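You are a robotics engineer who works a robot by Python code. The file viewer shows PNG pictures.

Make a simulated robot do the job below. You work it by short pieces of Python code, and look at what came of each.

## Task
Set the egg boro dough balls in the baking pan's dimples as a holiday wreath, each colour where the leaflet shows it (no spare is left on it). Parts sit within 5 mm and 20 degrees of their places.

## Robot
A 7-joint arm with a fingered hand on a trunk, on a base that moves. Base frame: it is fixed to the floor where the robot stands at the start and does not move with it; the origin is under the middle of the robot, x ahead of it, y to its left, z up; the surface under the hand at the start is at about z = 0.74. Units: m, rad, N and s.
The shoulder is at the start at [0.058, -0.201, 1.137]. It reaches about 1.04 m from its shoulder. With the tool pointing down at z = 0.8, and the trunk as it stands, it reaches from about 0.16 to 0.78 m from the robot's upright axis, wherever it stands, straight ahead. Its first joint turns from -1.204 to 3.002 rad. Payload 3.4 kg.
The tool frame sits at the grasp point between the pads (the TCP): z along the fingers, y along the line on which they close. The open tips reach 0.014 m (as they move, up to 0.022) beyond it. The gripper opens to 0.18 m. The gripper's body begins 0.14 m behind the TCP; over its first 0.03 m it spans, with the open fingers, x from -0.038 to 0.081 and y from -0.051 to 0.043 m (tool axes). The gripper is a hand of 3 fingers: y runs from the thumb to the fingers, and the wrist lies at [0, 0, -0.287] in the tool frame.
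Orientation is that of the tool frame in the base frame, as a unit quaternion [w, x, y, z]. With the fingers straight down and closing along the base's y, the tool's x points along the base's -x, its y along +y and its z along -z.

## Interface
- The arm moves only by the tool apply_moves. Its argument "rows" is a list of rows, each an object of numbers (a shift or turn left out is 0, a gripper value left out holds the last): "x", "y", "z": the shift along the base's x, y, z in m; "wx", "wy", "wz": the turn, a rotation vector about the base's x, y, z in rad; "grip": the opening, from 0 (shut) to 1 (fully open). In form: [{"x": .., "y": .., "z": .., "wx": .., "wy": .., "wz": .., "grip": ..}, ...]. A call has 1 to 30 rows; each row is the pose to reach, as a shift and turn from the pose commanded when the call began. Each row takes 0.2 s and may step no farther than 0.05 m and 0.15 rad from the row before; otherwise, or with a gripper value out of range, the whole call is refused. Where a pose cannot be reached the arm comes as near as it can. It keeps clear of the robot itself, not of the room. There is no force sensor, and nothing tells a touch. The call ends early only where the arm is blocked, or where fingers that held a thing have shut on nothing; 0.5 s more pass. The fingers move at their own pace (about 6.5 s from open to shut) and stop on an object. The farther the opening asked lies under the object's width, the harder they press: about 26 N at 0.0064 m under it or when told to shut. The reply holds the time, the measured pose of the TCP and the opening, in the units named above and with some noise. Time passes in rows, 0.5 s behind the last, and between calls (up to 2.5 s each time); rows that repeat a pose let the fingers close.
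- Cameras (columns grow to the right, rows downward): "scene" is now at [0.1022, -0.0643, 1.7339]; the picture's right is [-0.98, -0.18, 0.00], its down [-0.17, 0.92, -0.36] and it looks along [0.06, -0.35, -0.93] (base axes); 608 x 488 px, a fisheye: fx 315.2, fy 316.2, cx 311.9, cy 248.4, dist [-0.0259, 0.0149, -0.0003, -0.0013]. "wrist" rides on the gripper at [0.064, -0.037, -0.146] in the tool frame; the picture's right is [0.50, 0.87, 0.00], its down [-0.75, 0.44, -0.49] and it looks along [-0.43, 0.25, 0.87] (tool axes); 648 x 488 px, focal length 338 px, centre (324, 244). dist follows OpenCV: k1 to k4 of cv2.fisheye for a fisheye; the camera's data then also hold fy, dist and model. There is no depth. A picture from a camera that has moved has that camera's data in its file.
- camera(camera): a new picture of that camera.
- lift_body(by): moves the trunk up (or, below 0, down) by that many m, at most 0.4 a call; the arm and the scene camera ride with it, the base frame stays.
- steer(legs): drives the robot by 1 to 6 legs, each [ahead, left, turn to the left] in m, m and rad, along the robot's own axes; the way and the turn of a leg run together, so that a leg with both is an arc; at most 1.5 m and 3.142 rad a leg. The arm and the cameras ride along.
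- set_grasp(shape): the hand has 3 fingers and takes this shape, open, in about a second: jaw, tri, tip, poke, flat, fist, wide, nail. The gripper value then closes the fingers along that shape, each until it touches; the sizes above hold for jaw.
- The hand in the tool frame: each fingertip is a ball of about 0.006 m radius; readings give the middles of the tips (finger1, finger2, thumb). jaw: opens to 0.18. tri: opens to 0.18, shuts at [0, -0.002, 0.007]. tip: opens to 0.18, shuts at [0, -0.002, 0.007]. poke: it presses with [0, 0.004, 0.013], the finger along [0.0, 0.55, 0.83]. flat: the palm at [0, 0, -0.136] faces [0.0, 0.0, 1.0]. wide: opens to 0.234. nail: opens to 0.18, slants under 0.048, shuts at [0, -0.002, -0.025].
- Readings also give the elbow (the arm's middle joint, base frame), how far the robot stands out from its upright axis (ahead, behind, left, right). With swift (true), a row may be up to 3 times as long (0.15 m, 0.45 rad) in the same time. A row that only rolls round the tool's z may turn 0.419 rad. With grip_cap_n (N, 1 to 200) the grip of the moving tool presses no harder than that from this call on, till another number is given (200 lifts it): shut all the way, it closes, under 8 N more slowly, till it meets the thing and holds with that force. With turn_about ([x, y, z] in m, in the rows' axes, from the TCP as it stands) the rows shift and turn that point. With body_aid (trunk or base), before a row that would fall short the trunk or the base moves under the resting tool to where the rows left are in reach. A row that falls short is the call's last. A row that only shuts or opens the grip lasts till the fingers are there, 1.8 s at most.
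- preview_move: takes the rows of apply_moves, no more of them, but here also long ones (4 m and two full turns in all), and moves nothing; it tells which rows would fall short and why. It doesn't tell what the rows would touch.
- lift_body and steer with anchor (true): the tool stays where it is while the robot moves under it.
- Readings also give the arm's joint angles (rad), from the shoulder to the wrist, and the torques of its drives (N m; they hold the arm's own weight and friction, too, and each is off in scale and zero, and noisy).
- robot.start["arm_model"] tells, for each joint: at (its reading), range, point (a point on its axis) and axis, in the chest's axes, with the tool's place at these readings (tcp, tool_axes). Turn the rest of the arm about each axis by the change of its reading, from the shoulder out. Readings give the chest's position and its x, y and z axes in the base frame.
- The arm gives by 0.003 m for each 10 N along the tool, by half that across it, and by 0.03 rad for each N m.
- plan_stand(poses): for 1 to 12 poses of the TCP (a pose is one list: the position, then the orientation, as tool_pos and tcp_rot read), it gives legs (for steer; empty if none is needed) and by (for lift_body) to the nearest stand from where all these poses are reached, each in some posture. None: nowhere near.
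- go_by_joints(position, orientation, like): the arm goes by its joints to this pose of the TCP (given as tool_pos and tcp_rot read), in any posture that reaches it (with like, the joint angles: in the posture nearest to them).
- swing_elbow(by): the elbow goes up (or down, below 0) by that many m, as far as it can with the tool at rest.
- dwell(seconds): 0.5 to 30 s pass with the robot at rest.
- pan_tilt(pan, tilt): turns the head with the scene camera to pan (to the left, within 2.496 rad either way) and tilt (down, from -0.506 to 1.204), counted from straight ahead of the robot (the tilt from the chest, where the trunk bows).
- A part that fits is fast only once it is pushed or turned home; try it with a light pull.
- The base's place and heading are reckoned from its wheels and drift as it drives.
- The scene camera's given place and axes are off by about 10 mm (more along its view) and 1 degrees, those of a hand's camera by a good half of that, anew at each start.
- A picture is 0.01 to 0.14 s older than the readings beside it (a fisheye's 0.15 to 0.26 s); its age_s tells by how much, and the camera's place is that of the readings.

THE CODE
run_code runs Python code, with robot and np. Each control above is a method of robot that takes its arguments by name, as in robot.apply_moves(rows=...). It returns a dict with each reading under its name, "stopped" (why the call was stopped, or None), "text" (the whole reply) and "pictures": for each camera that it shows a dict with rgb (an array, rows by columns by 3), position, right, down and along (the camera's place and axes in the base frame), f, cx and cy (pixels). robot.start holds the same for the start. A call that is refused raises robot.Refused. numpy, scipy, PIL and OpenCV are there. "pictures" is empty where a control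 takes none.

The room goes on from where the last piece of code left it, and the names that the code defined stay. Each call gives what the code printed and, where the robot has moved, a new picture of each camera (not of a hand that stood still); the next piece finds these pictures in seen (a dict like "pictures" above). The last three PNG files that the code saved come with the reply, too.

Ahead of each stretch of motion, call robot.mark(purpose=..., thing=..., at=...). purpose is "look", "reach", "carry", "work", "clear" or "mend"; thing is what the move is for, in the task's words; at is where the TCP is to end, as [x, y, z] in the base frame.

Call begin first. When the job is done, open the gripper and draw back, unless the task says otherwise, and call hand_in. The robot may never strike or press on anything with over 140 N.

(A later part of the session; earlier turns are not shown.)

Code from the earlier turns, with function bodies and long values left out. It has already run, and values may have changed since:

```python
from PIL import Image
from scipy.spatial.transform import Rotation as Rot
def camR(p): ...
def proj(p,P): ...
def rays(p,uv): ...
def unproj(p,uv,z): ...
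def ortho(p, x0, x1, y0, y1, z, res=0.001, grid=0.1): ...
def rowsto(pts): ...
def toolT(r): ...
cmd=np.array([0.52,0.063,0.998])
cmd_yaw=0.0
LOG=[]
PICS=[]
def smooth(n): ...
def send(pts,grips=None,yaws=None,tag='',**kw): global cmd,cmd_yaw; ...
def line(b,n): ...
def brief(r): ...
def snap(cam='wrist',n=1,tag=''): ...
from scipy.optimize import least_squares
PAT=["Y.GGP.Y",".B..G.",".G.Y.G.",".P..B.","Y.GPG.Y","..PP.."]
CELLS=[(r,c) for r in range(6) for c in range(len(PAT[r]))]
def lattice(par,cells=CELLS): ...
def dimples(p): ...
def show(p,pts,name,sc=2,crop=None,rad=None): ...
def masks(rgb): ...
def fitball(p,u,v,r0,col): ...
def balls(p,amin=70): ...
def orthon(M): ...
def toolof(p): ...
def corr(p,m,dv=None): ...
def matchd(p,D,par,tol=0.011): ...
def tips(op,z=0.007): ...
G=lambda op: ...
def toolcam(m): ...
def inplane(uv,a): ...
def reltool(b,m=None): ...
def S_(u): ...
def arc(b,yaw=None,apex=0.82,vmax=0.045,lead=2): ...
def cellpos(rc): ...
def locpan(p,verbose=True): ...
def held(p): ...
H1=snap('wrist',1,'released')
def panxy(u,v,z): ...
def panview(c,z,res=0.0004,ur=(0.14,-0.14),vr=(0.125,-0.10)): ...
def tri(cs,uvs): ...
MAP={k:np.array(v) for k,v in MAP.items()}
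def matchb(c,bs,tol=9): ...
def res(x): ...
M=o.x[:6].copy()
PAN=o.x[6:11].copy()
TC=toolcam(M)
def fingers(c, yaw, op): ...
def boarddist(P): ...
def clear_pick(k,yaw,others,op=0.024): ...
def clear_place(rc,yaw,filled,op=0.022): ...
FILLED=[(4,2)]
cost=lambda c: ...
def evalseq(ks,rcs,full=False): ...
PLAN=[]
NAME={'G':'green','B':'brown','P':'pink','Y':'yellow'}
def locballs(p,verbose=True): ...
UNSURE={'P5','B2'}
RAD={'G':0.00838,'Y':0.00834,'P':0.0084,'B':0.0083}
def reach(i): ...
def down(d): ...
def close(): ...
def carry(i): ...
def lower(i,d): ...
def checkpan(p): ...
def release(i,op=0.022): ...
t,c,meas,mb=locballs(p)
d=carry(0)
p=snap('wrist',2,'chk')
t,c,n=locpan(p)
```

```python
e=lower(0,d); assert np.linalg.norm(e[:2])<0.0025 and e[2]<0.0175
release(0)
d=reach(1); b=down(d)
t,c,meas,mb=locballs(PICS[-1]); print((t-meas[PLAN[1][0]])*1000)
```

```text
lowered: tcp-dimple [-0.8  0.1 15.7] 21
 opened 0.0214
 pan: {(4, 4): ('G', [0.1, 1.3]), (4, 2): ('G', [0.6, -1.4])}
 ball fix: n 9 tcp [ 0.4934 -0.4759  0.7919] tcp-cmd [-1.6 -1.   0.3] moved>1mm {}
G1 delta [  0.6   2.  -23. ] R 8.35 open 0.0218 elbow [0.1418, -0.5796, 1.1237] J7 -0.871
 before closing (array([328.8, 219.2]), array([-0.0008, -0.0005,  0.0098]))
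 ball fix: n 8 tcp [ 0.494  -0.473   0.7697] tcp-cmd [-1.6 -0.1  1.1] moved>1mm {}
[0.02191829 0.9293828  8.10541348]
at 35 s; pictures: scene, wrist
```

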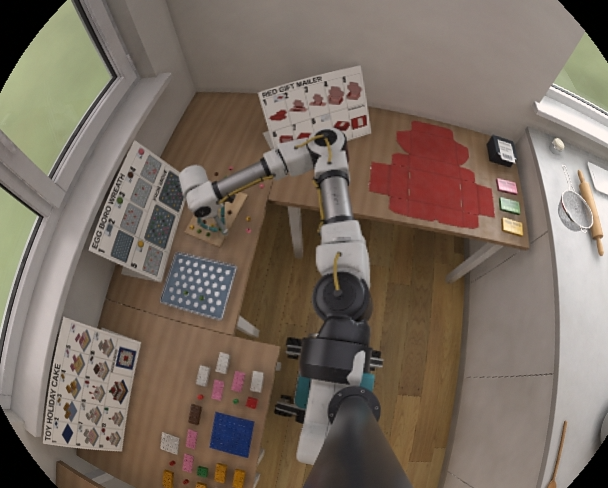

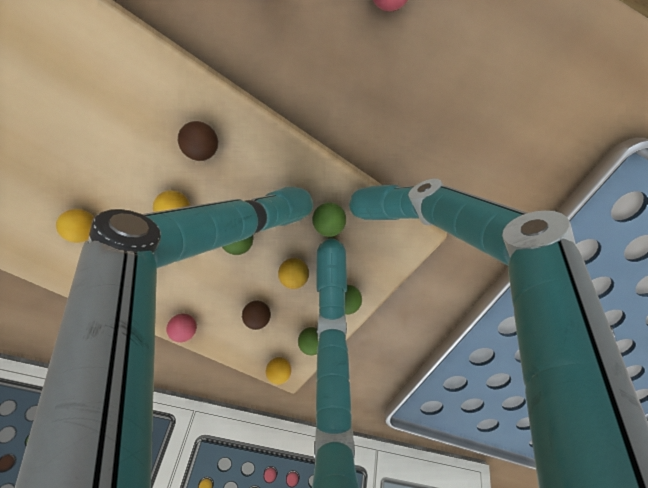

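```python
EB=np.array([-0.0008,0.0002,0.0011]); EP=np.array([-0.0009,0.0002,0.0014])
def reach(i):
    k,yw,rc,yp=PLAN[i]; P=MAP[k]
    robot.mark(purpose='reach',thing=NAME[k[0]]+' dough ball',at=(P+[0,0,0.007]).tolist())
    pts,ys=arc(P+[0,0,0.031]-EB,yaw=yw)
    r=send(pts,yaws=ys,tag='reach'); assert not r['stopped']
    p=snap('wrist',1,'hover'+k); t,c,meas,mb=locballs(p); assert k in meas
    R_=np.linalg.norm(meas[k]-c['position'])*np.sin(mb[k]['ang'])
    d=meas[k]+[0,0,0.0068]-(cmd+0.6*(t-cmd)+0.4*EB); print(k,'delta',(d*1000).round(1),'R',round(R_*1000,2),'open',r['opening'],'elbow',r['elbow'],'J7',r['joint angles'][6])
    return d
def down(i,d):
    assert np.linalg.norm(d[:2])<0.009 and -0.03<d[2]<-0.018
    pts=[cmd+np.r_[d[:2]*S_(j/2),d[2]*S_(j/4)] for j in range(1,5)]
    r=send(pts,tag='down'); assert not r['stopped']
    p=snap('wrist',1,'down'); t,c,meas,mb=locballs(p,False); k=PLAN[i][0]; e=t-meas[k]; print(' down: tcp-ball',(e*1000).round(1),mb[k]['uv'].round(1),len(mb)); return e
def close(e):
    e=e-[0,0,0.007]; assert np.linalg.norm(e)<0.004
    if np.linalg.norm(e[:2])>0.0015 or e[2]>0.001:
        q=cmd-e; r=send([q,q],grips=[None,0.0],tag='close',grip_cap_n=3)
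    else: r=send([cmd.copy()],grips=0.0,tag='close',grip_cap_n=3)
    print(' closed',r['opening']); assert 0.011<r['opening']<0.018 and not r['stopped']
def carry(i):
    k,yw,rc,yp=PLAN[i]; tg=cellpos(rc); MAP.pop(k,None)
    robot.mark(purpose='carry',thing=NAME[k[0]]+' dough ball',at=(tg+[0,0,0.0148]).tolist())
    pts,ys=arc(tg+[0,0,0.036]-EP,yaw=yp)
    r=send(pts,yaws=ys,tag='carry'); assert not r['stopped'] and r['opening']>0.011
    p=snap('wrist',1,'hoverpan'); t,c,n=locpan(p); b=held(p)
    d=tg+[0,0,0.0149]-(cmd+0.6*(t-cmd)+0.4*EP); print(rc,'delta',(d*1000).round(1),'held',b and (b['col'],b['uv'].round(1)),'elbow',r['elbow']); 
    globals()['dlast']=d; assert n>=3; return d
def place(i,op=0.022):
    e=lower(i,carry(i)); assert np.linalg.norm(e[:2])<0.002 and e[2]<0.017
    out=release(i,op); assert all(np.hypot(*v[1])<3 and PAT[rc[0]][rc[1]]==v[0] for rc,v in out.items())
close(t-meas['G1']); place(1)
e=down(2,reach(2))
```

```text
closed 0.0131
 pan fix: n 22 rms 0.19 tcp [ 0.4784 -0.3021  0.7825] tcp-cmd [-2.3  0.   1.1] drot [-0.0017 -0.0027 -0.0004]
(1, 4) delta [  0.8   0.1 -20.9] held ('G', array([331.3, 217.6])) elbow [0.2147, -0.5506, 1.1071]
 lowered: tcp-dimple [-0.3  0.8 16.2] 22
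 opened 0.0205
 pan: {(1, 4): ('G', [-1.0, 0.5]), (4, 4): ('G', [-0.6, 0.8]), (4, 2): ('G', [0.6, -1.2])}
 ball fix: n 10 tcp [ 0.521  -0.5141  0.7927] tcp-cmd [-1.9 -0.3  1.2] moved>1mm {}
G2 delta [  0.7   0.4 -24.2] R 8.31 open 0.0206 elbow [0.1574, -0.5737, 1.121] J7 -0.38
 down: tcp-ball [0.2 1.2 6.4] [328.2 221.5] 10
at 45 s; pictures: scene, wrist
```

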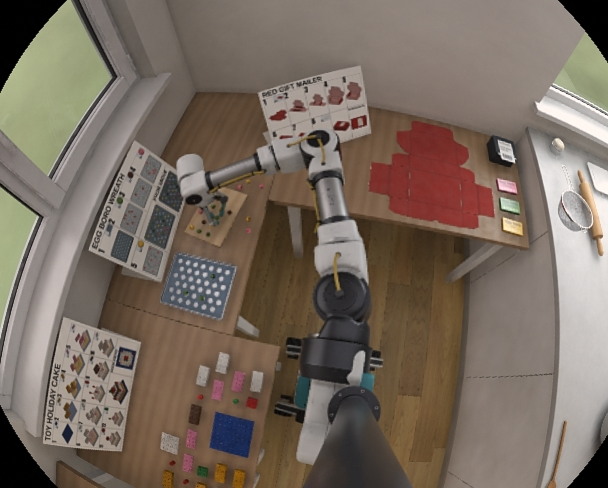

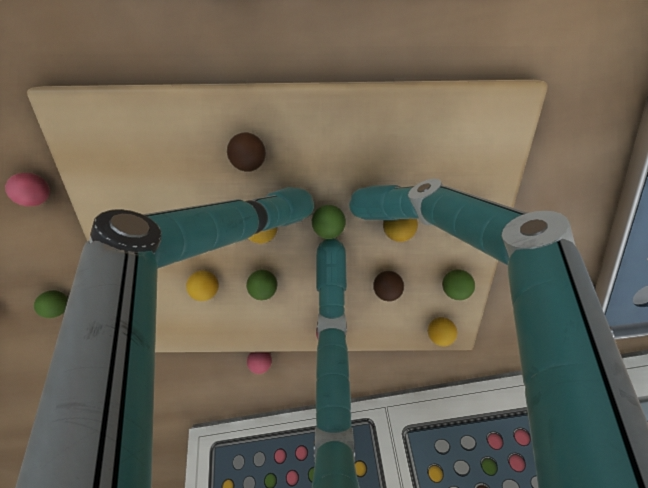

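```python
hp=[p for p in PICS if p['tag']=='hoverpan']
Image.fromarray(np.hstack([show(p,[(330.7,221.3)],None,5,(290,180,372,270)) for p in hp])).save('a.png')
for r in LOG:
    if r['tag'] in('close','carry','lower'): print(r['tag'],r['t'],r['opening'],r['fingertips'])
```

```text
close 12.2 0.0138 [[0.0105, 0.0072, 0.007], [-0.012, 0.0072, 0.0065], [0.0004, -0.013, 0.0062]]
carry 16.8 0.0144 [[0.0105, 0.0072, 0.007], [-0.0116, 0.0069, 0.0072], [0.0004, -0.013, 0.0062]]
lower 18.2 0.0147 [[0.0108, 0.0062, 0.0071], [-0.0116, 0.0069, 0.0072], [0.0004, -0.013, 0.0062]]
close 25.1 0.013 [[0.0114, 0.0064, 0.0069], [-0.0119, 0.007, 0.0066], [0.0002, -0.0121, 0.0067]]
carry 28.7 0.0135 [[0.0106, 0.0068, 0.007], [-0.0119, 0.0058, 0.0071], [-0.0002, -0.0124, 0.0071]]
lower 30.0 0.0139 [[0.011, 0.006, 0.0069], [-0.0112, 0.0075, 0.0068], [-0.0002, -0.0124, 0.0071]]
close 36.1 0.0131 [[0.0127, 0.0068, 0.0069], [-0.0101, 0.0057, 0.0071], [0.0002, -0.0115, 0.0068]]
carry 38.5 0.0131 [[0.0127, 0.0068, 0.0069], [-0.0101, 0.0057, 0.0071], [0.0002, -0.0115, 0.0068]]
lower 39.7 0.0131 [[0.0115, 0.0067, 0.0065], [-0.0101, 0.0057, 0.0071], [0.0008, -0.0126, 0.007]]
at 45 s; pictures: a.png
```

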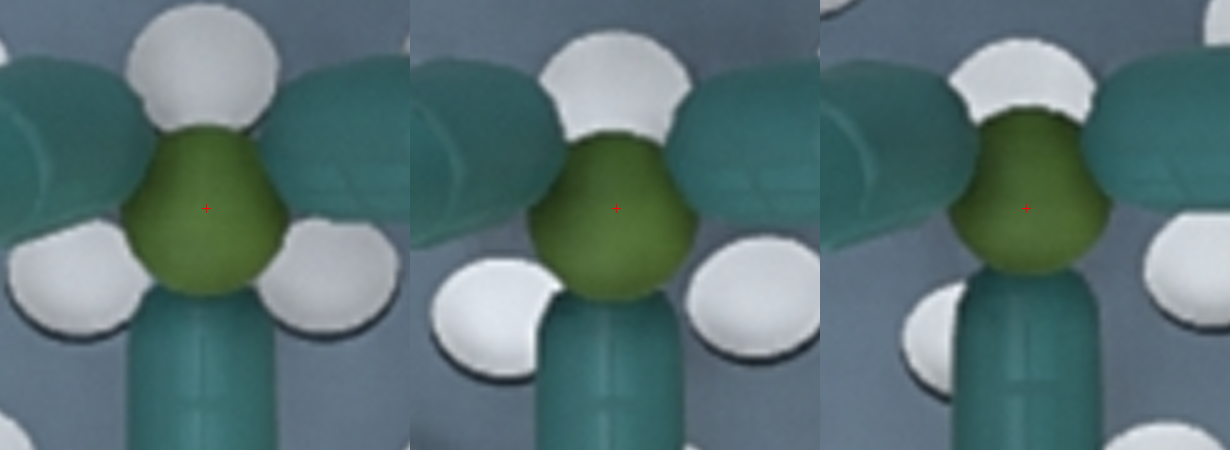

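```python
def close(e):
    e=e-[0,0,0.007]; assert np.linalg.norm(e[:2])<0.0028 and abs(e[2])<0.003
    if e[2]>0.0012:
        q=cmd-[0,0,e[2]]; r=send([q,q],grips=[None,0.0],tag='close',grip_cap_n=3)
    else: r=send([cmd.copy()],grips=0.0,tag='close',grip_cap_n=3)
    print(' closed',r['opening']); assert 0.0105<r['opening']<0.018 and not r['stopped']
def carry(i):
    global HO,dlast
    k,yw,rc,yp=PLAN[i]; tg=cellpos(rc); MAP.pop(k,None)
    robot.mark(purpose='carry',thing=NAME[k[0]]+' dough ball',at=(tg+[0,0,0.0148]).tolist())
    pts,ys=arc(tg+[0,0,0.036]-EP,yaw=yp)
    r=send(pts,yaws=ys,tag='carry'); assert not r['stopped'] and r['opening']>0.0105
    p=snap('wrist',1,'hoverpan'); t,c,n=locpan(p); b=held(p); HO=np.zeros(3)
    if b:
        q=unproj(TC,[b['uv']],0.0068)[0]; HO=toolof(p)[0]@np.r_[q[:2],0]*0.7; HO[2]=0
    d=tg+[0,0,0.0147]-HO-(cmd+0.6*(t-cmd)+0.4*EP); print(rc,'delta',(d*1000).round(1),'held',b and (b['col'],b['uv'].round(1)),(HO*1000).round(1),'elbow',r['elbow'])
    dlast=d; assert n>=3; return d
def place(i,op=0.022):
    e=lower(i,carry(i))+HO; assert np.linalg.norm(e[:2])<0.0022 and e[2]<0.017
    out=release(i,op); assert all(np.hypot(*v[1])<3 and PAT[rc[0]][rc[1]]==v[0] for rc,v in out.items())
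close(e); place(2)
close(down(3,reach(3))); place(3)
```

```text
closed 0.0121
 pan fix: n 21 rms 0.2 tcp [ 0.4685 -0.2757  0.7827] tcp-cmd [ 2.3 -1.1  1.3] drot [ 0.0006 -0.0015  0.0004]
(2, 5) delta [ -2.    1.2 -21.2] held ('G', array([329.5, 221.2])) [ 0.  -0.4  0. ] elbow [0.2278, -0.5487, 1.1025]
 lowered: tcp-dimple [-1.5  2.  15.4] 20
 opened 0.021
 pan: {(2, 5): ('G', [-0.7, -0.6]), (1, 4): ('G', [-1.0, 0.2]), (4, 4): ('G', [0.1, 1.1]), (4, 2): ('G', [0.7, -1.5])}
 ball fix: n 11 tcp [ 0.5505 -0.5568  0.7926] tcp-cmd [-2.4  0.7  1.1] moved>1mm {}
G3 delta [  1.   -0.3 -24.2] R 8.32 open 0.0208 elbow [0.1797, -0.5692, 1.1216] J7 -0.339
 down: tcp-ball [ 1.3 -0.3  7.6] [330.1 217.8] 9
 closed 0.0127
 pan fix: n 20 rms 0.27 tcp [ 0.5264 -0.3314  0.7845] tcp-cmd [ 0.1 -0.5  3.1] drot [-0.0023 -0.0007 -0.0024]
(0, 3) delta [  0.1  -0.6 -22.3] held ('G', array([332. , 218.1])) [-0.7  1.   0. ] elbow [0.2296, -0.543, 1.1086]
 lowered: tcp-dimple [-0.7 -1.4 14.8] 16
 opened 0.0212
 pan: {(4, 4): ('G', [-0.0, 1.3]), (1, 4): ('G', [-1.2, 0.3]), (4, 2): ('G', [0.4, -1.4]), (0, 3): ('G', [-0.9, -1.8])}
at 63 s; pictures: scene, wrist
```

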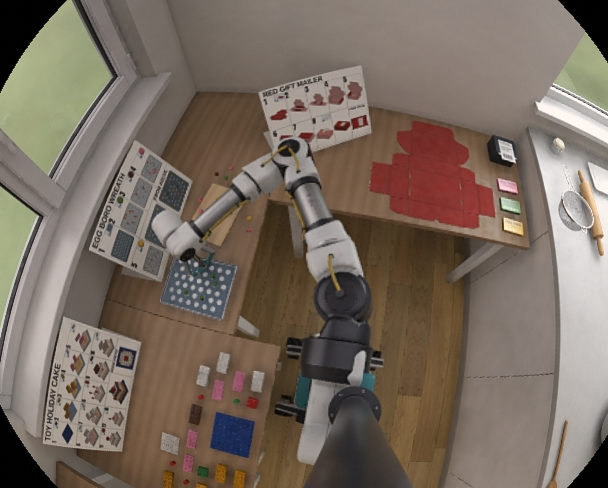

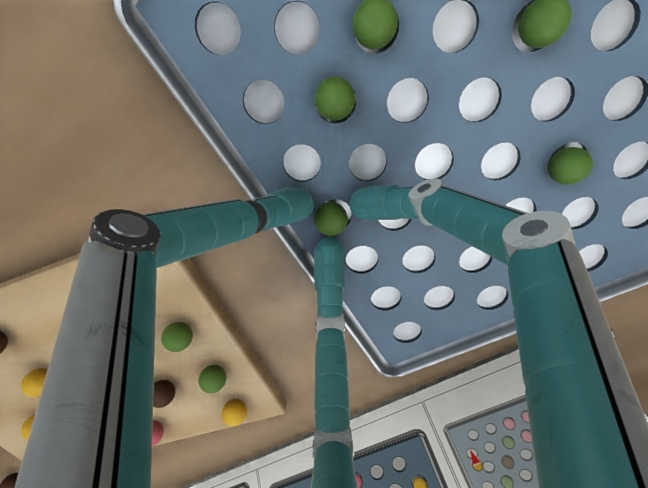

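```python
EB=np.array([-0.0010,0.0005,0.0011]); EP=np.array([-0.00125,0.00035,0.0021])
def arc2(b,yaw,apex=0.818,vmax=0.045,lead=2,tail=5):
    a=cmd.copy(); b=np.asarray(b,float); Dh=np.linalg.norm((b-a)[:2])
    nl=max(6,int(np.ceil(Dh*np.pi/2/vmax)),int(np.ceil(abs(yaw-cmd_yaw)*np.pi/2/0.13))); n=nl+lead+tail; pts=[]; ys=[]
    for i in range(1,n+1):
        u=S_((i-lead)/nl); p=a+(b-a)*u
        p[2]=a[2]+(apex-a[2])*S_(i/4.5)-(apex-b[2])*S_((i-(n-9))/9)
        pts.append(p); ys.append(cmd_yaw+(yaw-cmd_yaw)*u)
    return pts,ys
def fetch(i):
    k,yw,rc,yp=PLAN[i]; P=MAP[k]
    robot.mark(purpose='reach',thing=NAME[k[0]]+' dough ball',at=(P+[0,0,0.007]).tolist())
    pts,ys=arc2(P+[0,0,0.0067]-EB,yw)
    r=send(pts,yaws=ys,tag='reach'); assert not r['stopped']
    p=snap('wrist',1,'down'); t,c,meas,mb=locballs(p); e=t-meas[k]; print(k,'tcp-ball',(e*1000).round(1),mb[k]['uv'].round(1),'elbow',r['elbow'],'J7',r['joint angles'][6]); return e
def bring(i,tail=5):
    k,yw,rc,yp=PLAN[i]; tg=cellpos(rc); MAP.pop(k,None)
    robot.mark(purpose='carry',thing=NAME[k[0]]+' dough ball',at=(tg+[0,0,0.0148]).tolist())
    pts,ys=arc2(tg+[0,0,0.0149]-EP,yp,tail=tail)
    r=send(pts,yaws=ys,tag='carry'); assert not r['stopped'] and r['opening']>0.0105
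    p=snap('wrist',1,'lowered'); t,c,n=locpan(p); b=held(p); e=t-tg
    print(rc,'tcp-dimple',(e*1000).round(1),'held',b and (b['col'],b['uv'].round(1))); assert n>=3; return e
def letgo(i,e,op=0.022):
    assert np.linalg.norm(e[:2])<0.0022 and e[2]<0.017
    out=release(i,op); assert all(np.hypot(*v[1])<3 and PAT[rc[0]][rc[1]]==v[0] for rc,v in out.items())
close(fetch(4)); letgo(4,bring(4))
```

```text
ball fix: n 6 tcp [ 0.5749 -0.454   0.7689] tcp-cmd [-0.9 -1.7  1.7] moved>1mm {}
G6 tcp-ball [ 0.1 -2.2  7.3] [333.4 217.5] elbow [0.2225, -0.5518, 1.1038] J7 0.333
 closed 0.0137
 pan fix: n 14 rms 0.19 tcp [ 0.5572 -0.3327  0.7612] tcp-cmd [-0.6 -0.3  1.7] drot [-0.0031 -0.0024 -0.0021]
(0, 2) tcp-dimple [ 0.7 -0.7 14.5] held ('G', array([332.1, 219.8]))
 opened 0.0221
 pan: {(1, 4): ('G', [-1.2, 0.5]), (4, 2): ('G', [0.4, -1.3]), (0, 3): ('G', [-0.8, -1.6]), (0, 2): ('G', [0.4, -0.3])}
at 71 s; pictures: scene, wrist
```

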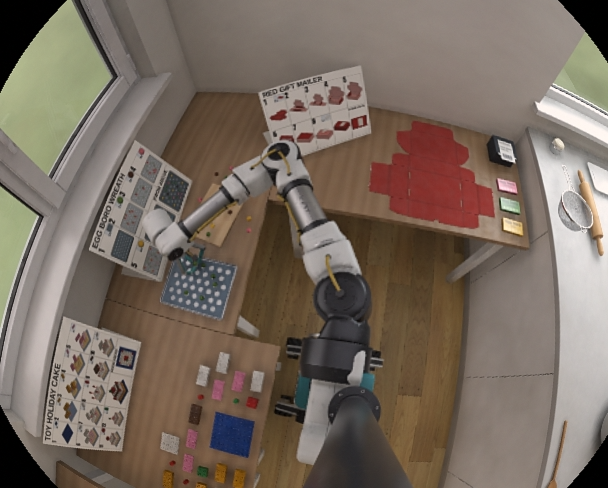

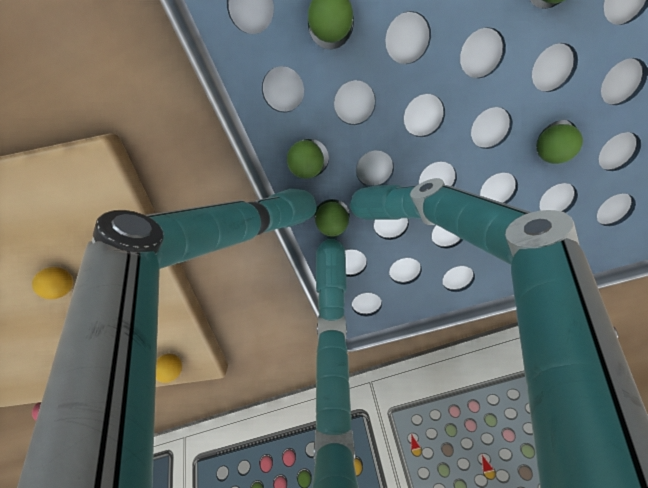

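```python
def fetch(i,op=0.0255):
    k,yw,rc,yp=PLAN[i]; P=MAP[k]
    robot.mark(purpose='reach',thing=NAME[k[0]]+' dough ball',at=(P+[0,0,0.007]).tolist())
    pts,ys=arc2(P+[0,0,0.0067]-EB,yw)
    r=send(pts,yaws=ys,grips=[None]*4+[G(op)]*(len(pts)-4),tag='reach'); assert not r['stopped']
    p=snap('wrist',1,'down'); t,c,meas,mb=locballs(p); e=t-meas[k]; print(k,'tcp-ball',(e*1000).round(1),mb[k]['uv'].round(1),'elbow',r['elbow'],'J7',r['joint angles'][6]); return e
close(fetch(5)); letgo(5,bring(5))
close(fetch(6)); d=carry(6)
```

```text
ball fix: n 5 tcp [ 0.5373 -0.4453  0.7678] tcp-cmd [-0.2  0.   0.6] moved>1mm {'P3': [1.3, -0.2]}
G5 tcp-ball [ 0.8 -0.5  6.2] [331.2 219.9] elbow [0.1892, -0.561, 1.1122] J7 -0.215
 closed 0.0141
 pan fix: n 11 rms 0.19 tcp [ 0.5908 -0.2798  0.762 ] tcp-cmd [-0.2 -0.2  2.4] drot [-0.0021 -0.0012 -0.0015]
(2, 1) tcp-dimple [ 1.1 -0.6 15.2] held ('G', array([330.1, 220.8]))
 opened 0.0214
 pan: {(4, 4): ('G', [0.1, 1.3]), (0, 3): ('G', [-0.9, -1.7]), (0, 2): ('G', [0.3, -0.4]), (4, 2): ('G', [0.2, -1.3]), (2, 1): ('G', [0.9, -1.0])}
 ball fix: n 6 tcp [ 0.5683 -0.4908  0.7693] tcp-cmd [-0.2 -0.9  2.1] moved>1mm {}
B1 tcp-ball [ 0.8 -1.4  7.7] [333.6 219.4] elbow [0.2079, -0.5539, 1.1099] J7 -0.792
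 closed 0.0112
 pan fix: n 17 rms 0.19 tcp [ 0.5728 -0.3053  0.781 ] tcp-cmd [-1.6  0.7  0.3] drot [-0.0025  0.0002 -0.0007]
(1, 1) delta [  0.7  -1.  -20.2] held ('B', array([333.3, 220.8])) [-0.5  0.8  0. ] elbow [0.2763, -0.5194, 1.1031]
at 87 s; pictures: scene, wrist
```

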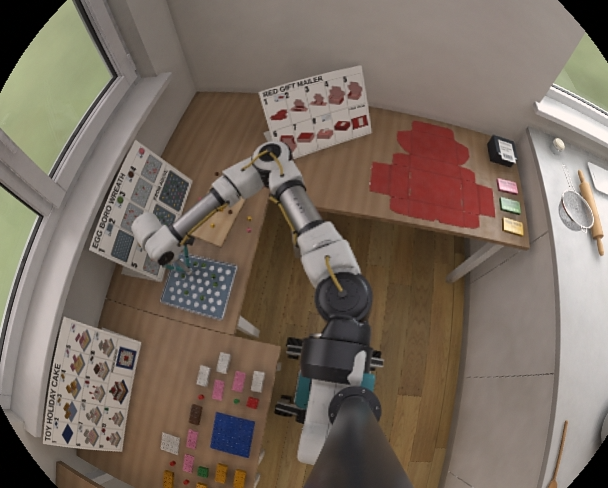

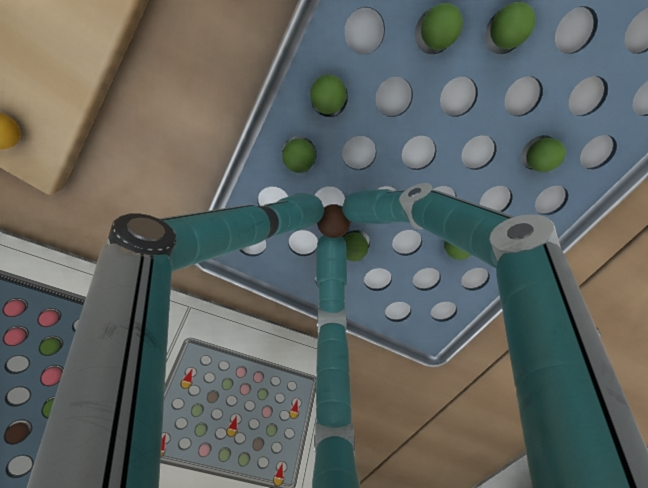

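```python
e=lower(6,d+[0,0.0003,0])+HO; letgo(6,e,0.020)
show(PICS[-1],[],'a.png',5,(230,130,430,310));
```

```text
lowered: tcp-dimple [ 1.4 -0.6 15.2] 13
 opened 0.0181
 pan: {(1, 4): ('G', [-1.4, 0.7]), (2, 5): ('G', [-1.3, -0.1]), (0, 3): ('G', [-0.9, -1.3]), (4, 4): ('G', [0.0, 0.2]), (0, 2): ('G', [0.3, -0.1]), (2, 1): ('G', [0.8, -0.8]), (4, 2): ('G', [0.2, -1.0]), (1, 1): ('B', [2.1, 1.1])}
at 89 s; pictures: scene, wrist, a.png
```

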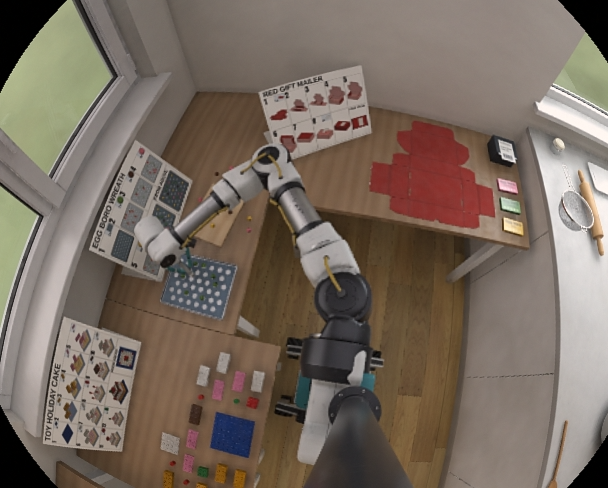

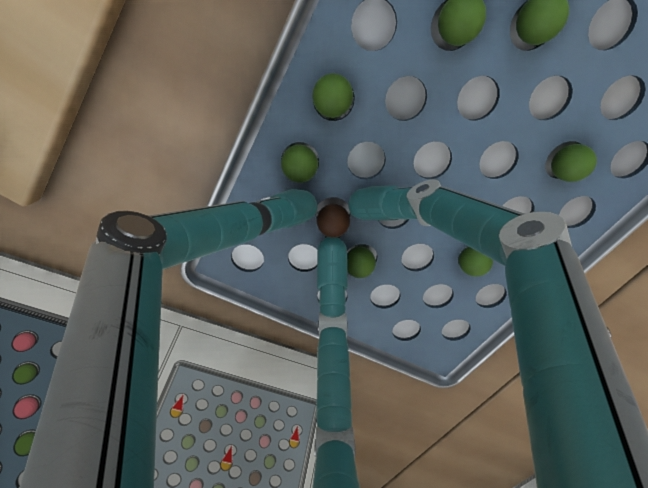

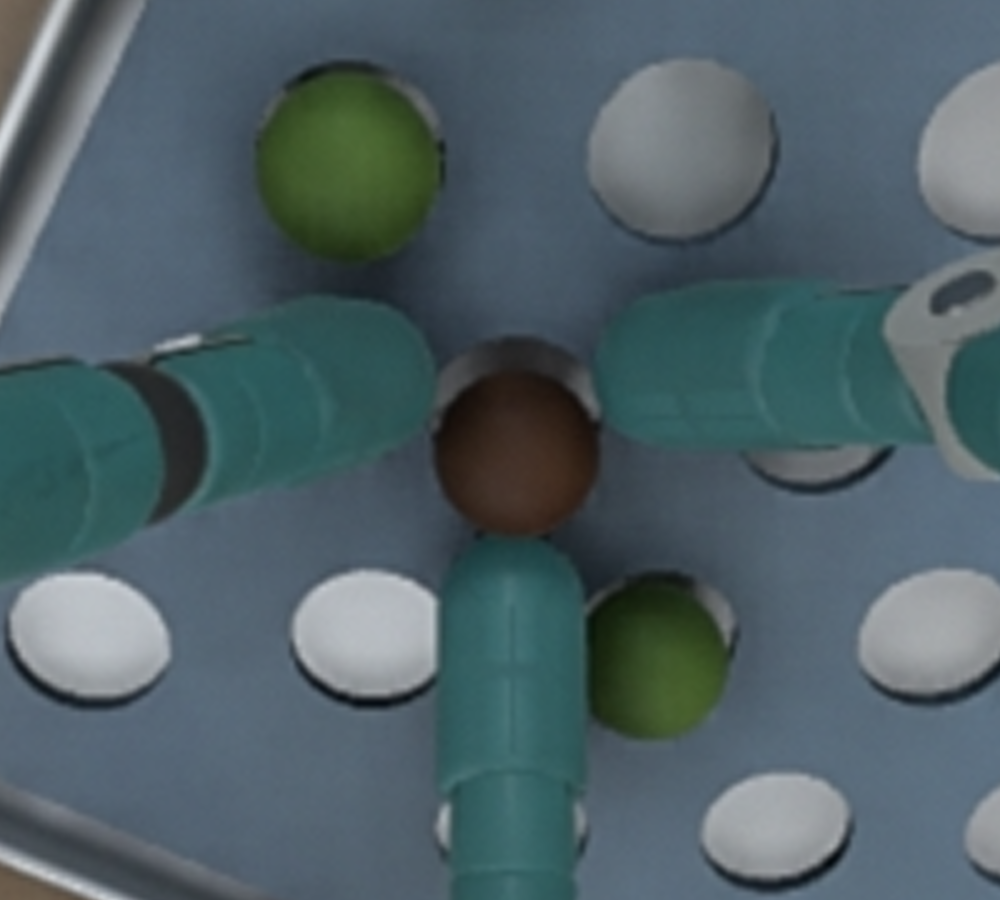

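```python
EB=np.array([-0.0008,0.0000,0.0013]); EP=np.array([-0.0009,0.0002,0.0019])
close(fetch(7))
e=bring(7,tail=6); letgo(7,e,0.0205)
show(PICS[-1],[],'a.png',4,(180,110,460,360));
```

```text
ball fix: n 10 tcp [ 0.4822 -0.543   0.7678] tcp-cmd [ 0.4 -0.9  0.8] moved>1mm {}
B0 tcp-ball [ 1.3 -0.9  6.2] [333.4 220.2] elbow [0.116, -0.5814, 1.1225] J7 -1.129
 closed 0.0125
 pan fix: n 15 rms 0.15 tcp [ 0.4827 -0.2472  0.7617] tcp-cmd [-0.   1.   1.9] drot [-0.0006 -0.0008 -0.0025]
(3, 4) tcp-dimple [ 0.9  0.8 14.9] held ('B', array([331.5, 222.2]))
 opened 0.0205
 pan: {(2, 5): ('G', [-1.0, -0.2]), (1, 4): ('G', [-1.2, 0.5]), (4, 4): ('G', [0.1, 1.3]), (4, 2): ('G', [0.6, -1.2]), (2, 1): ('G', [0.1, -1.1]), (3, 4): ('B', [1.4, 2.8]), (1, 1): ('B', [0.9, 0.1])}
Traceback (most recent call last):
  File "code32", line 4, in <module>
    e=bring(7,tail=6); letgo(7,e,0.0205)
                       ~~~~~^^^^^^^^^^^^
  File "code29", line 26, in letgo
    out=release(i,op); assert all(np.hypot(*v[1])<3 and PAT[rc[0]][rc[1]]==v[0] for rc,v in out.items())
                              ~~~^^^^^^^^^^^^^^^^^^^^^^^^^^^^^^^^^^^^^^^^^^^^^^^^^^^^^^^^^^^^^^^^^^^^^^^
AssertionError
at 100 s; pictures: scene, wrist
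```

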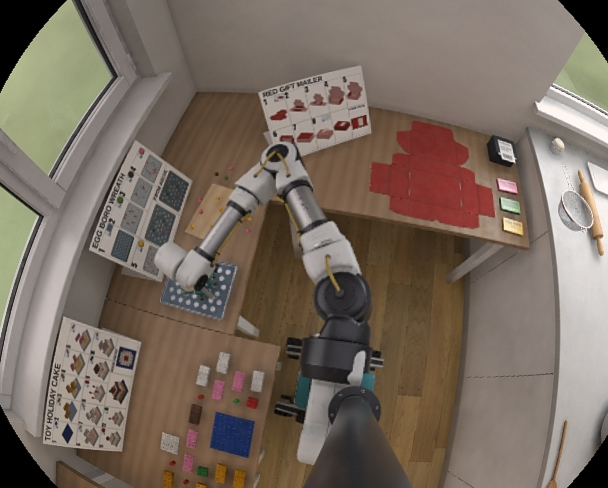

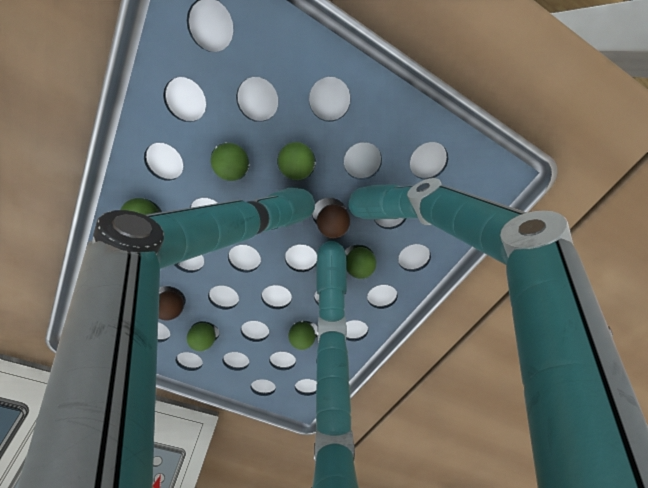

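```python
p0_=PICS[-1]; p=snap('wrist',2,'chk'); checkpan(p)
Image.fromarray(np.hstack([show(q,[],None,4,(255,130,405,300)) for q in (p0_,p)])).save('a.png')
```

```text
pan: {(2, 5): ('G', [-1.0, -0.2]), (1, 4): ('G', [-1.2, 0.5]), (4, 4): ('G', [0.0, 1.3]), (4, 2): ('G', [0.6, -1.2]), (2, 1): ('G', [0.2, -1.1]), (3, 4): ('B', [1.4, 2.8]), (1, 1): ('B', [0.9, 0.2])}
at 100 s; pictures: a.png
```

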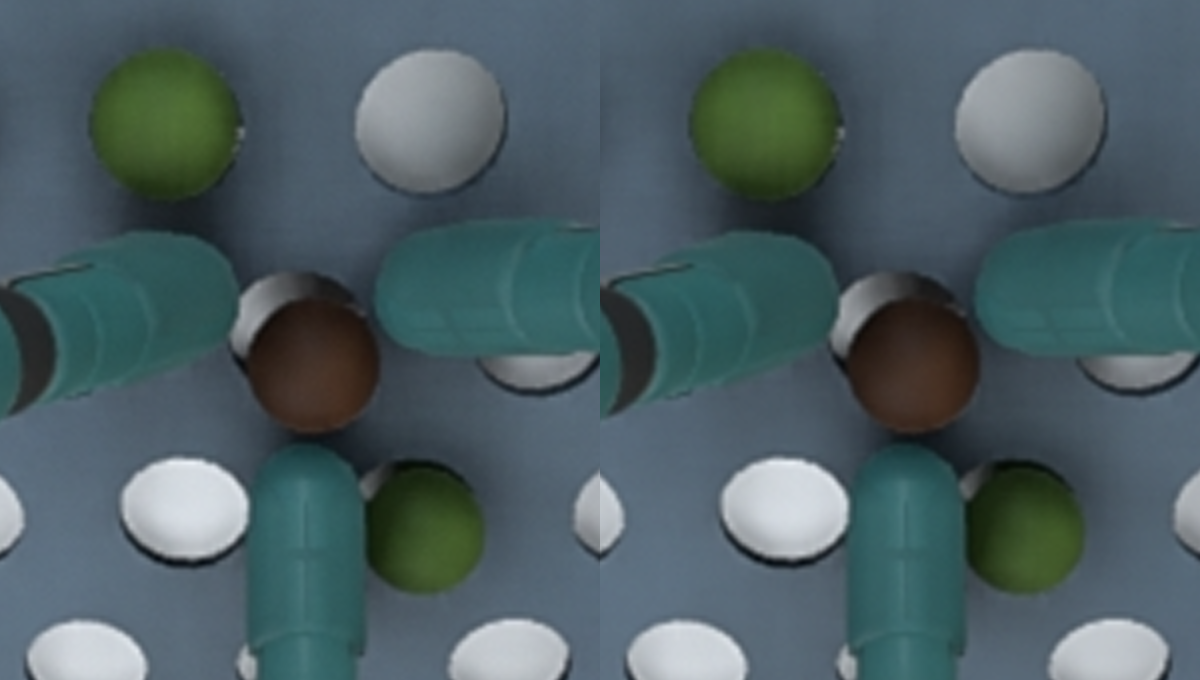

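```python
def reach(i,op=0.0255,h=0.031,w=0.35):
    k,yw,rc,yp=PLAN[i]; P=MAP[k]
    robot.mark(purpose='reach',thing=NAME[k[0]]+' dough ball',at=(P+[0,0,0.007]).tolist())
    pts,ys=arc(P+[0,0,h]-EB,yaw=yw)
    r=send(pts,yaws=ys,grips=[None]*4+[G(op)]*(len(pts)-4),tag='reach'); assert not r['stopped']
    p=snap('wrist',1,'hover'+k); t,c,meas,mb=locballs(p); assert k in meas
    print({j:round(np.linalg.norm(meas[j]-c['position'])*np.sin(mb[j]['ang'])*1000,2) for j in meas})
    d=meas[k]+[0,0,0.0068]-(cmd+w*(t-cmd)+(1-w)*EB); print(k,'delta',(d*1000).round(1),'open',r['opening'],'elbow',r['elbow'],'J7',r['joint angles'][6])
    if k in UNSURE: MAP[k]=meas[k]; UNSURE.discard(k)
    return d
d=reach(8)
```

```text
ball fix: n 9 tcp [ 0.3944 -0.6729  0.7801] tcp-cmd [-1.4  0.1  0.9] moved>1mm {'P5': [-1.5, -2.8]}
{'G7': np.float64(8.34), 'Y0': np.float64(8.35), 'Y1': np.float64(8.38), 'Y2': np.float64(8.31), 'Y4': np.float64(8.3), 'P0': np.float64(8.42), 'P3': np.float64(8.18), 'P5': np.float64(8.43), 'B2': np.float64(7.95)}
P5 delta [ -1.3  -2.9 -24.1] open 0.0247 elbow [0.0379, -0.5871, 1.1422] J7 -1.559
at 104 s; pictures: scene, wrist
```

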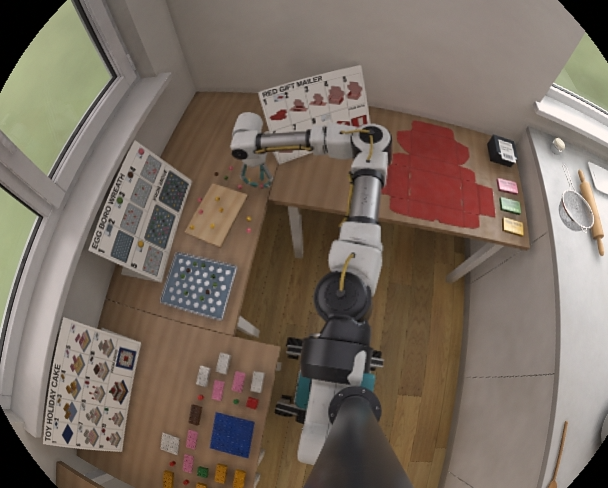

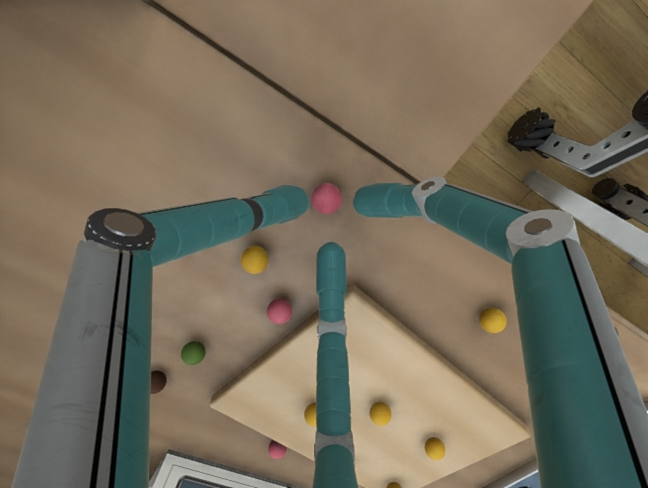

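```python
def bring(i,tail=5):
    k,yw,rc,yp=PLAN[i]; tg=cellpos(rc); MAP.pop(k,None)
    b=held(snap('wrist',1,'gripped')); ho=np.zeros(3)
    if b:
        q=unproj(TC,[b['uv']],0.0068)[0]; ho=0.8*Rot.from_rotvec([0,0,yp]).apply([-q[0],q[1],0])
    robot.mark(purpose='carry',thing=NAME[k[0]]+' dough ball',at=(tg+[0,0,0.0148]).tolist())
    pts,ys=arc2(tg+[0,0,0.0148]-EP-ho,yp,tail=tail)
    r=send(pts,yaws=ys,tag='carry'); assert not r['stopped'] and r['opening']>0.0100
    p=snap('wrist',1,'lowered'); t,c,n=locpan(p); b=held(p); e=t-tg+ho
    print(rc,'ho',(ho*1000).round(1),'ball-dimple',(e*1000).round(1),'held',b and (b['col'],b['uv'].round(1))); assert n>=3; return e
def letgo(i,e,op=0.022):
    assert np.linalg.norm(e[:2])<0.0035 and e[2]<0.017
    if np.linalg.norm(e[:2])>0.0016: print(' trim'); send([cmd-np.r_[0.85*e[:2],0]],tag='trim')
    out=release(i,op); assert all(np.hypot(*v[1])<3.5 and PAT[rc[0]][rc[1]]==v[0] for rc,v in out.items())
close(down(8,d)); letgo(8,bring(8))
```

```text
down: tcp-ball [-0.7 -0.3  6.2] [330.4 222.9] 7
 closed 0.0127
 pan fix: n 15 rms 0.26 tcp [ 0.5147 -0.1958  0.7615] tcp-cmd [-1.3  0.1  1.8] drot [0.0016 0.     0.    ]
(5, 3) ho [-0.   0.4  0. ] ball-dimple [-0.4 -0.1 14.7] held ('P', array([331.8, 221.7]))
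 opened 0.0215
 pan: {(0, 3): ('G', [-0.8, -1.6]), (0, 2): ('G', [-0.3, -0.3]), (4, 4): ('G', [-0.0, 1.2]), (4, 2): ('G', [0.4, -1.3]), (5, 3): ('P', [-0.1, 1.7]), (3, 4): ('B', [1.1, 2.5]), (1, 1): ('B', [1.3, 1.1])}
at 113 s; pictures: scene, wrist
```

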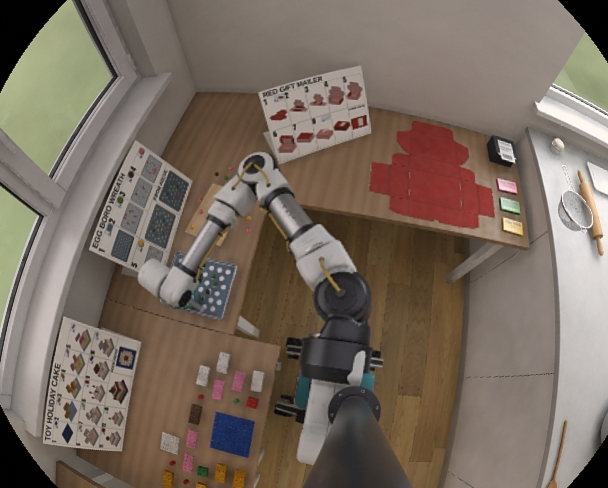

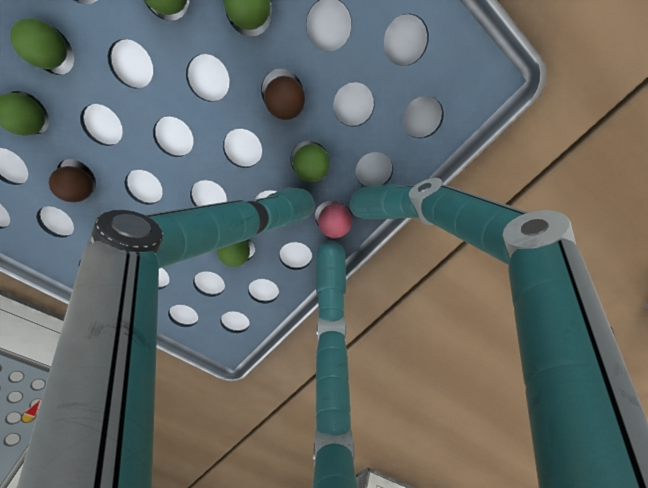

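```python
close(fetch(9,0.028)); letgo(9,bring(9,6),0.0205)
close(fetch(10,0.028)); letgo(10,bring(10),0.021)
```

```text
ball fix: n 5 tcp [ 0.5424 -0.7411  0.7553] tcp-cmd [ 1.1 -1.   0.5] moved>1mm {}
P1 tcp-ball [ 1.9 -1.   5.9] [334.3 219.9] elbow [0.2258, -0.5449, 1.1032] J7 -1.876
 closed 0.0133
 pan fix: n 10 rms 0.21 tcp [ 0.5765 -0.252   0.7614] tcp-cmd [0.2 0.8 1.7] drot [-0.0002 -0.      0.0003]
(3, 1) ho [-0.1  0.9  0. ] ball-dimple [ 1.1  0.6 14.6] held ('P', array([333. , 221.7]))
 opened 0.0202
 pan: {(0, 3): ('G', [-0.8, -1.5]), (0, 2): ('G', [0.4, -0.1]), (4, 4): ('G', [-0.1, 1.4]), (5, 3): ('P', [-0.3, 1.7]), (3, 1): ('P', [1.2, 2.1]), (3, 4): ('B', [0.9, 2.8]), (1, 1): ('B', [2.1, 1.0])}
 ball fix: n 5 tcp [ 0.596  -0.528   0.7684] tcp-cmd [ 0.7 -0.   1.4] moved>1mm {}
P4 tcp-ball [ 1.5 -0.   6.8] [332.  218.6] elbow [0.2267, -0.5471, 1.1072] J7 -1.19
 closed 0.0132
 pan fix: n 15 rms 0.2 tcp [ 0.5471 -0.1949  0.7621] tcp-cmd [0.2 1.9 2.5] drot [ 0.004  -0.0005  0.0019]
(5, 2) ho [ 0.2 -0.   0. ] ball-dimple [ 1.1  1.7 15.4] held ('P', array([329.8, 220.9]))
 trim
 opened 0.0199
 pan: {(0, 3): ('G', [-0.8, -1.5]), (4, 4): ('G', [-0.0, 1.0]), (0, 2): ('G', [0.4, -0.2]), (5, 3): ('P', [-0.2, 1.4]), (5, 2): ('P', [-0.4, -1.2]), (3, 4): ('B', [1.1, 2.2])}
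at 139 s; pictures: scene, wrist
```

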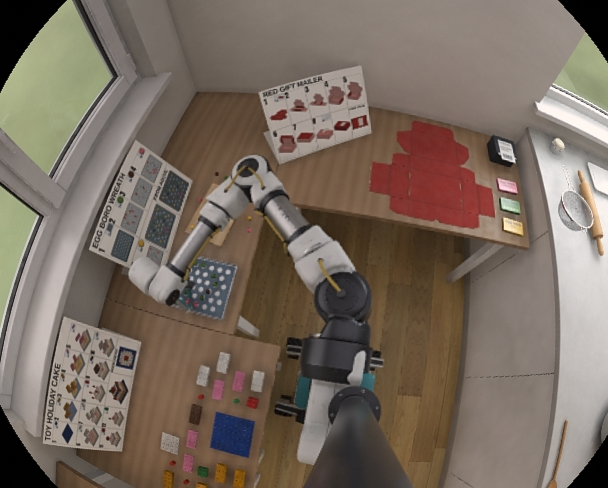

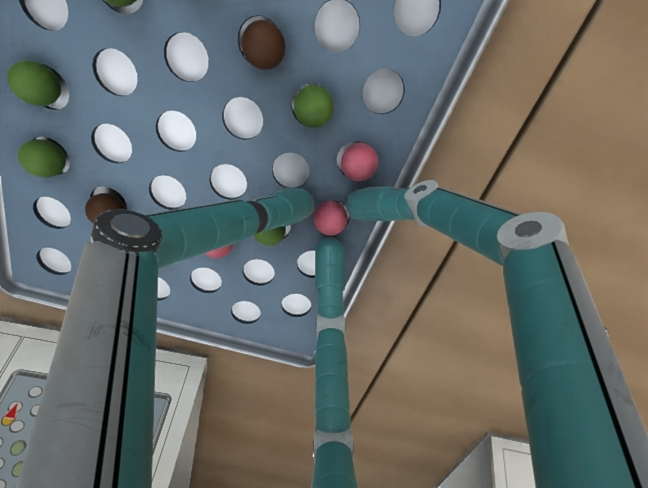

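```python
EB=np.array([-0.0005,0.0000,0.0011]); EP=np.array([-0.0003,0.0009,0.0020])
d=reach(11,op=0.024,h=0.034); close(down(11,d))
letgo(11,bring(11,6),0.020)
show(PICS[-1],[],'a.png',4,(180,110,460,360));
```

```text
ball fix: n 9 tcp [ 0.4786 -0.6601  0.7833] tcp-cmd [ 0.2 -0.9  0.9] moved>1mm {}
{'G7': np.float64(8.34), 'Y0': np.float64(8.38), 'Y1': np.float64(8.41), 'Y2': np.float64(8.31), 'Y3': np.float64(8.29), 'Y5': np.float64(8.4), 'P0': np.float64(8.46), 'P3': np.float64(8.3), 'B2': np.float64(8.27)}
P0 delta [ -0.    0.4 -27.1] open 0.0241 elbow [0.1197, -0.5845, 1.1275] J7 -1.276
 down: tcp-ball [-0.2  0.5  6.1] [329.4 221.7] 9
 closed 0.0128
 pan fix: n 14 rms 0.25 tcp [ 0.5284 -0.2237  0.7617] tcp-cmd [-0.2  1.2  2.1] drot [0.0007 0.0003 0.0001]
(4, 3) ho [1.3 1.  0. ] ball-dimple [ 0.1  0.3 14.9] held ('P', array([332. , 224.9]))
 opened 0.0194
 pan: {(2, 5): ('G', [-1.1, -0.4]), (1, 4): ('G', [-1.2, 0.4]), (0, 3): ('G', [-0.9, -1.6]), (4, 4): ('G', [-0.1, 1.3]), (0, 2): ('G', [0.3, -0.2]), (4, 2): ('G', [0.4, -1.2]), (2, 1): ('G', [0.9, -0.9]), (4, 3): ('P', [0.3, 1.1]), (5, 2): ('P', [-0.5, -0.9]), (3, 1): ('P', [1.2, 1.9]), (3, 4): ('B', [1.0, 2.6])}
at 152 s; pictures: scene, wrist, a.png
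```

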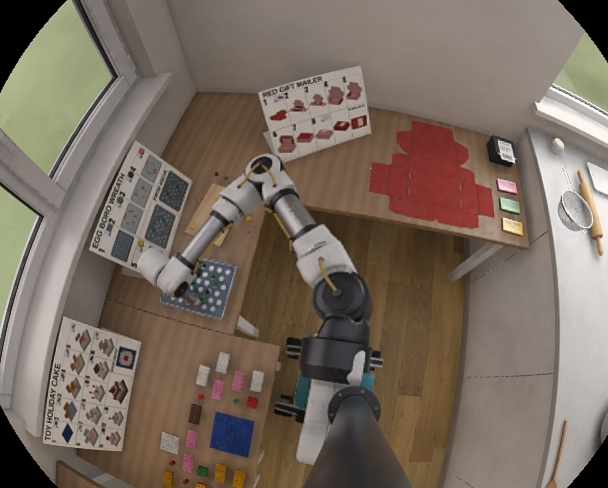

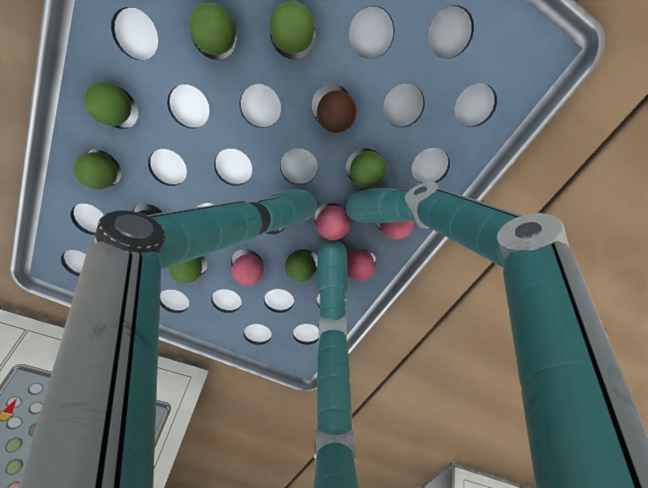

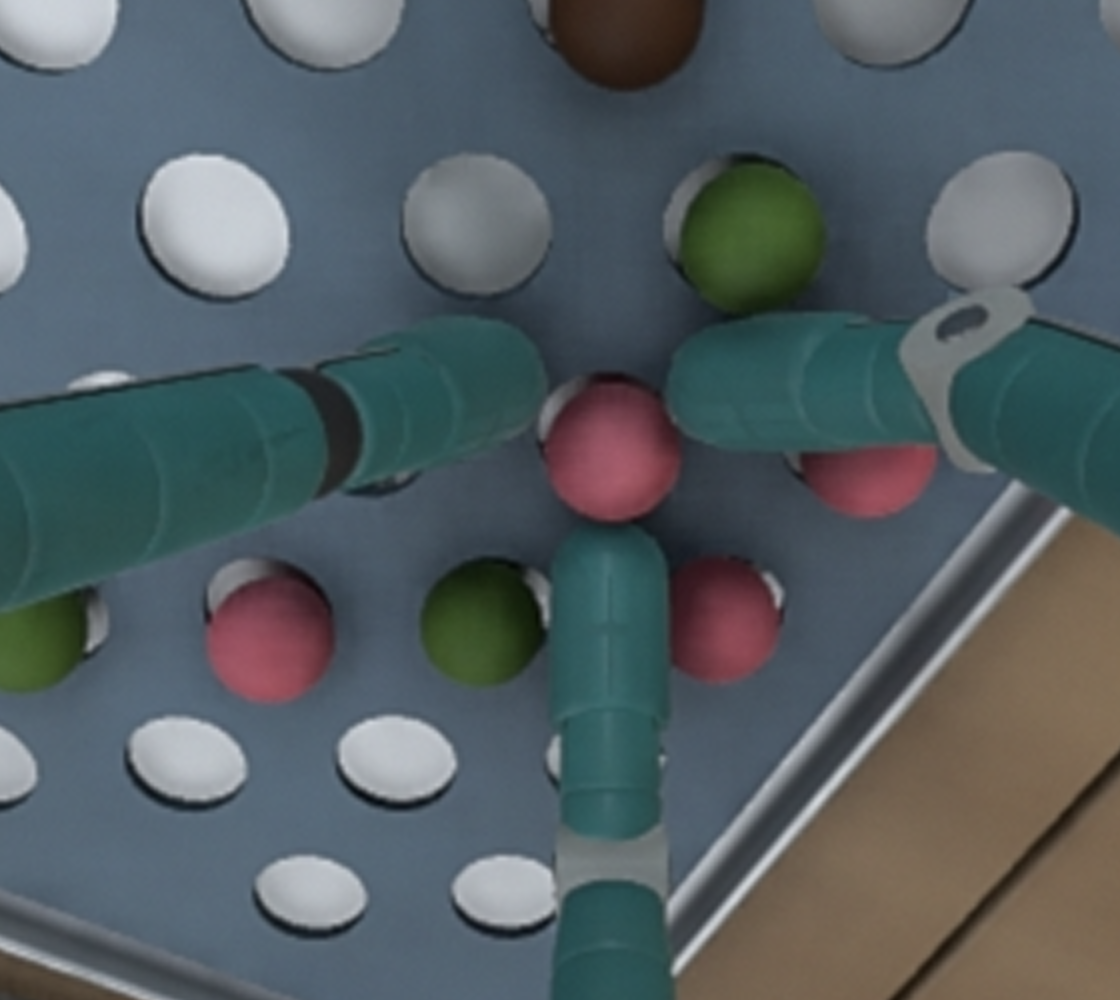

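```python
EB=np.array([0.0001,-0.0005,0.0011])
close(fetch(12)); letgo(12,bring(12),0.021)
close(fetch(13,0.027)); letgo(13,bring(13),0.021)
```

```text
ball fix: n 3 tcp [ 0.3963 -0.4871  0.7566] tcp-cmd [-0.8  0.7  1.5] moved>1mm {}
P2 tcp-ball [-0.9  1.2  7.1] [327.6 220.2] elbow [0.0559, -0.5844, 1.1475] J7 -1.293
 closed 0.0148
 pan fix: n 15 rms 0.15 tcp [ 0.4925 -0.3291  0.7617] tcp-cmd [-2.3  1.2  2.1] drot [-0.005  -0.0001 -0.0016]
(0, 4) ho [-0.3 -0.2  0. ] ball-dimple [-2.   0.3 14.9] held ('P', array([331.1, 220.6]))
 trim
 opened 0.0207
 pan: {(1, 4): ('G', [-1.6, 0.8]), (2, 5): ('G', [-1.5, -0.0]), (2, 1): ('G', [0.5, -0.8]), (4, 4): ('G', [-0.2, 1.6]), (4, 2): ('G', [0.1, -0.8]), (0, 4): ('P', [-0.2, 0.3]), (3, 1): ('P', [1.1, 2.4]), (5, 2): ('P', [-0.7, -0.3]), (1, 1): ('B', [1.9, 1.2]), (3, 4): ('B', [0.7, 3.5])}
Traceback (most recent call last):
  File "code38", line 3, in <module>
    close(fetch(12)); letgo(12,bring(12),0.021)
                      ~~~~~^^^^^^^^^^^^^^^^^^^^
  File "code35", line 15, in letgo
    out=release(i,op); assert all(np.hypot(*v[1])<3.5 and PAT[rc[0]][rc[1]]==v[0] for rc,v in out.items())
                              ~~~^^^^^^^^^^^^^^^^^^^^^^^^^^^^^^^^^^^^^^^^^^^^^^^^^^^^^^^^^^^^^^^^^^^^^^^^^
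AssertionError
at 163 s; pictures: scene, wrist
```

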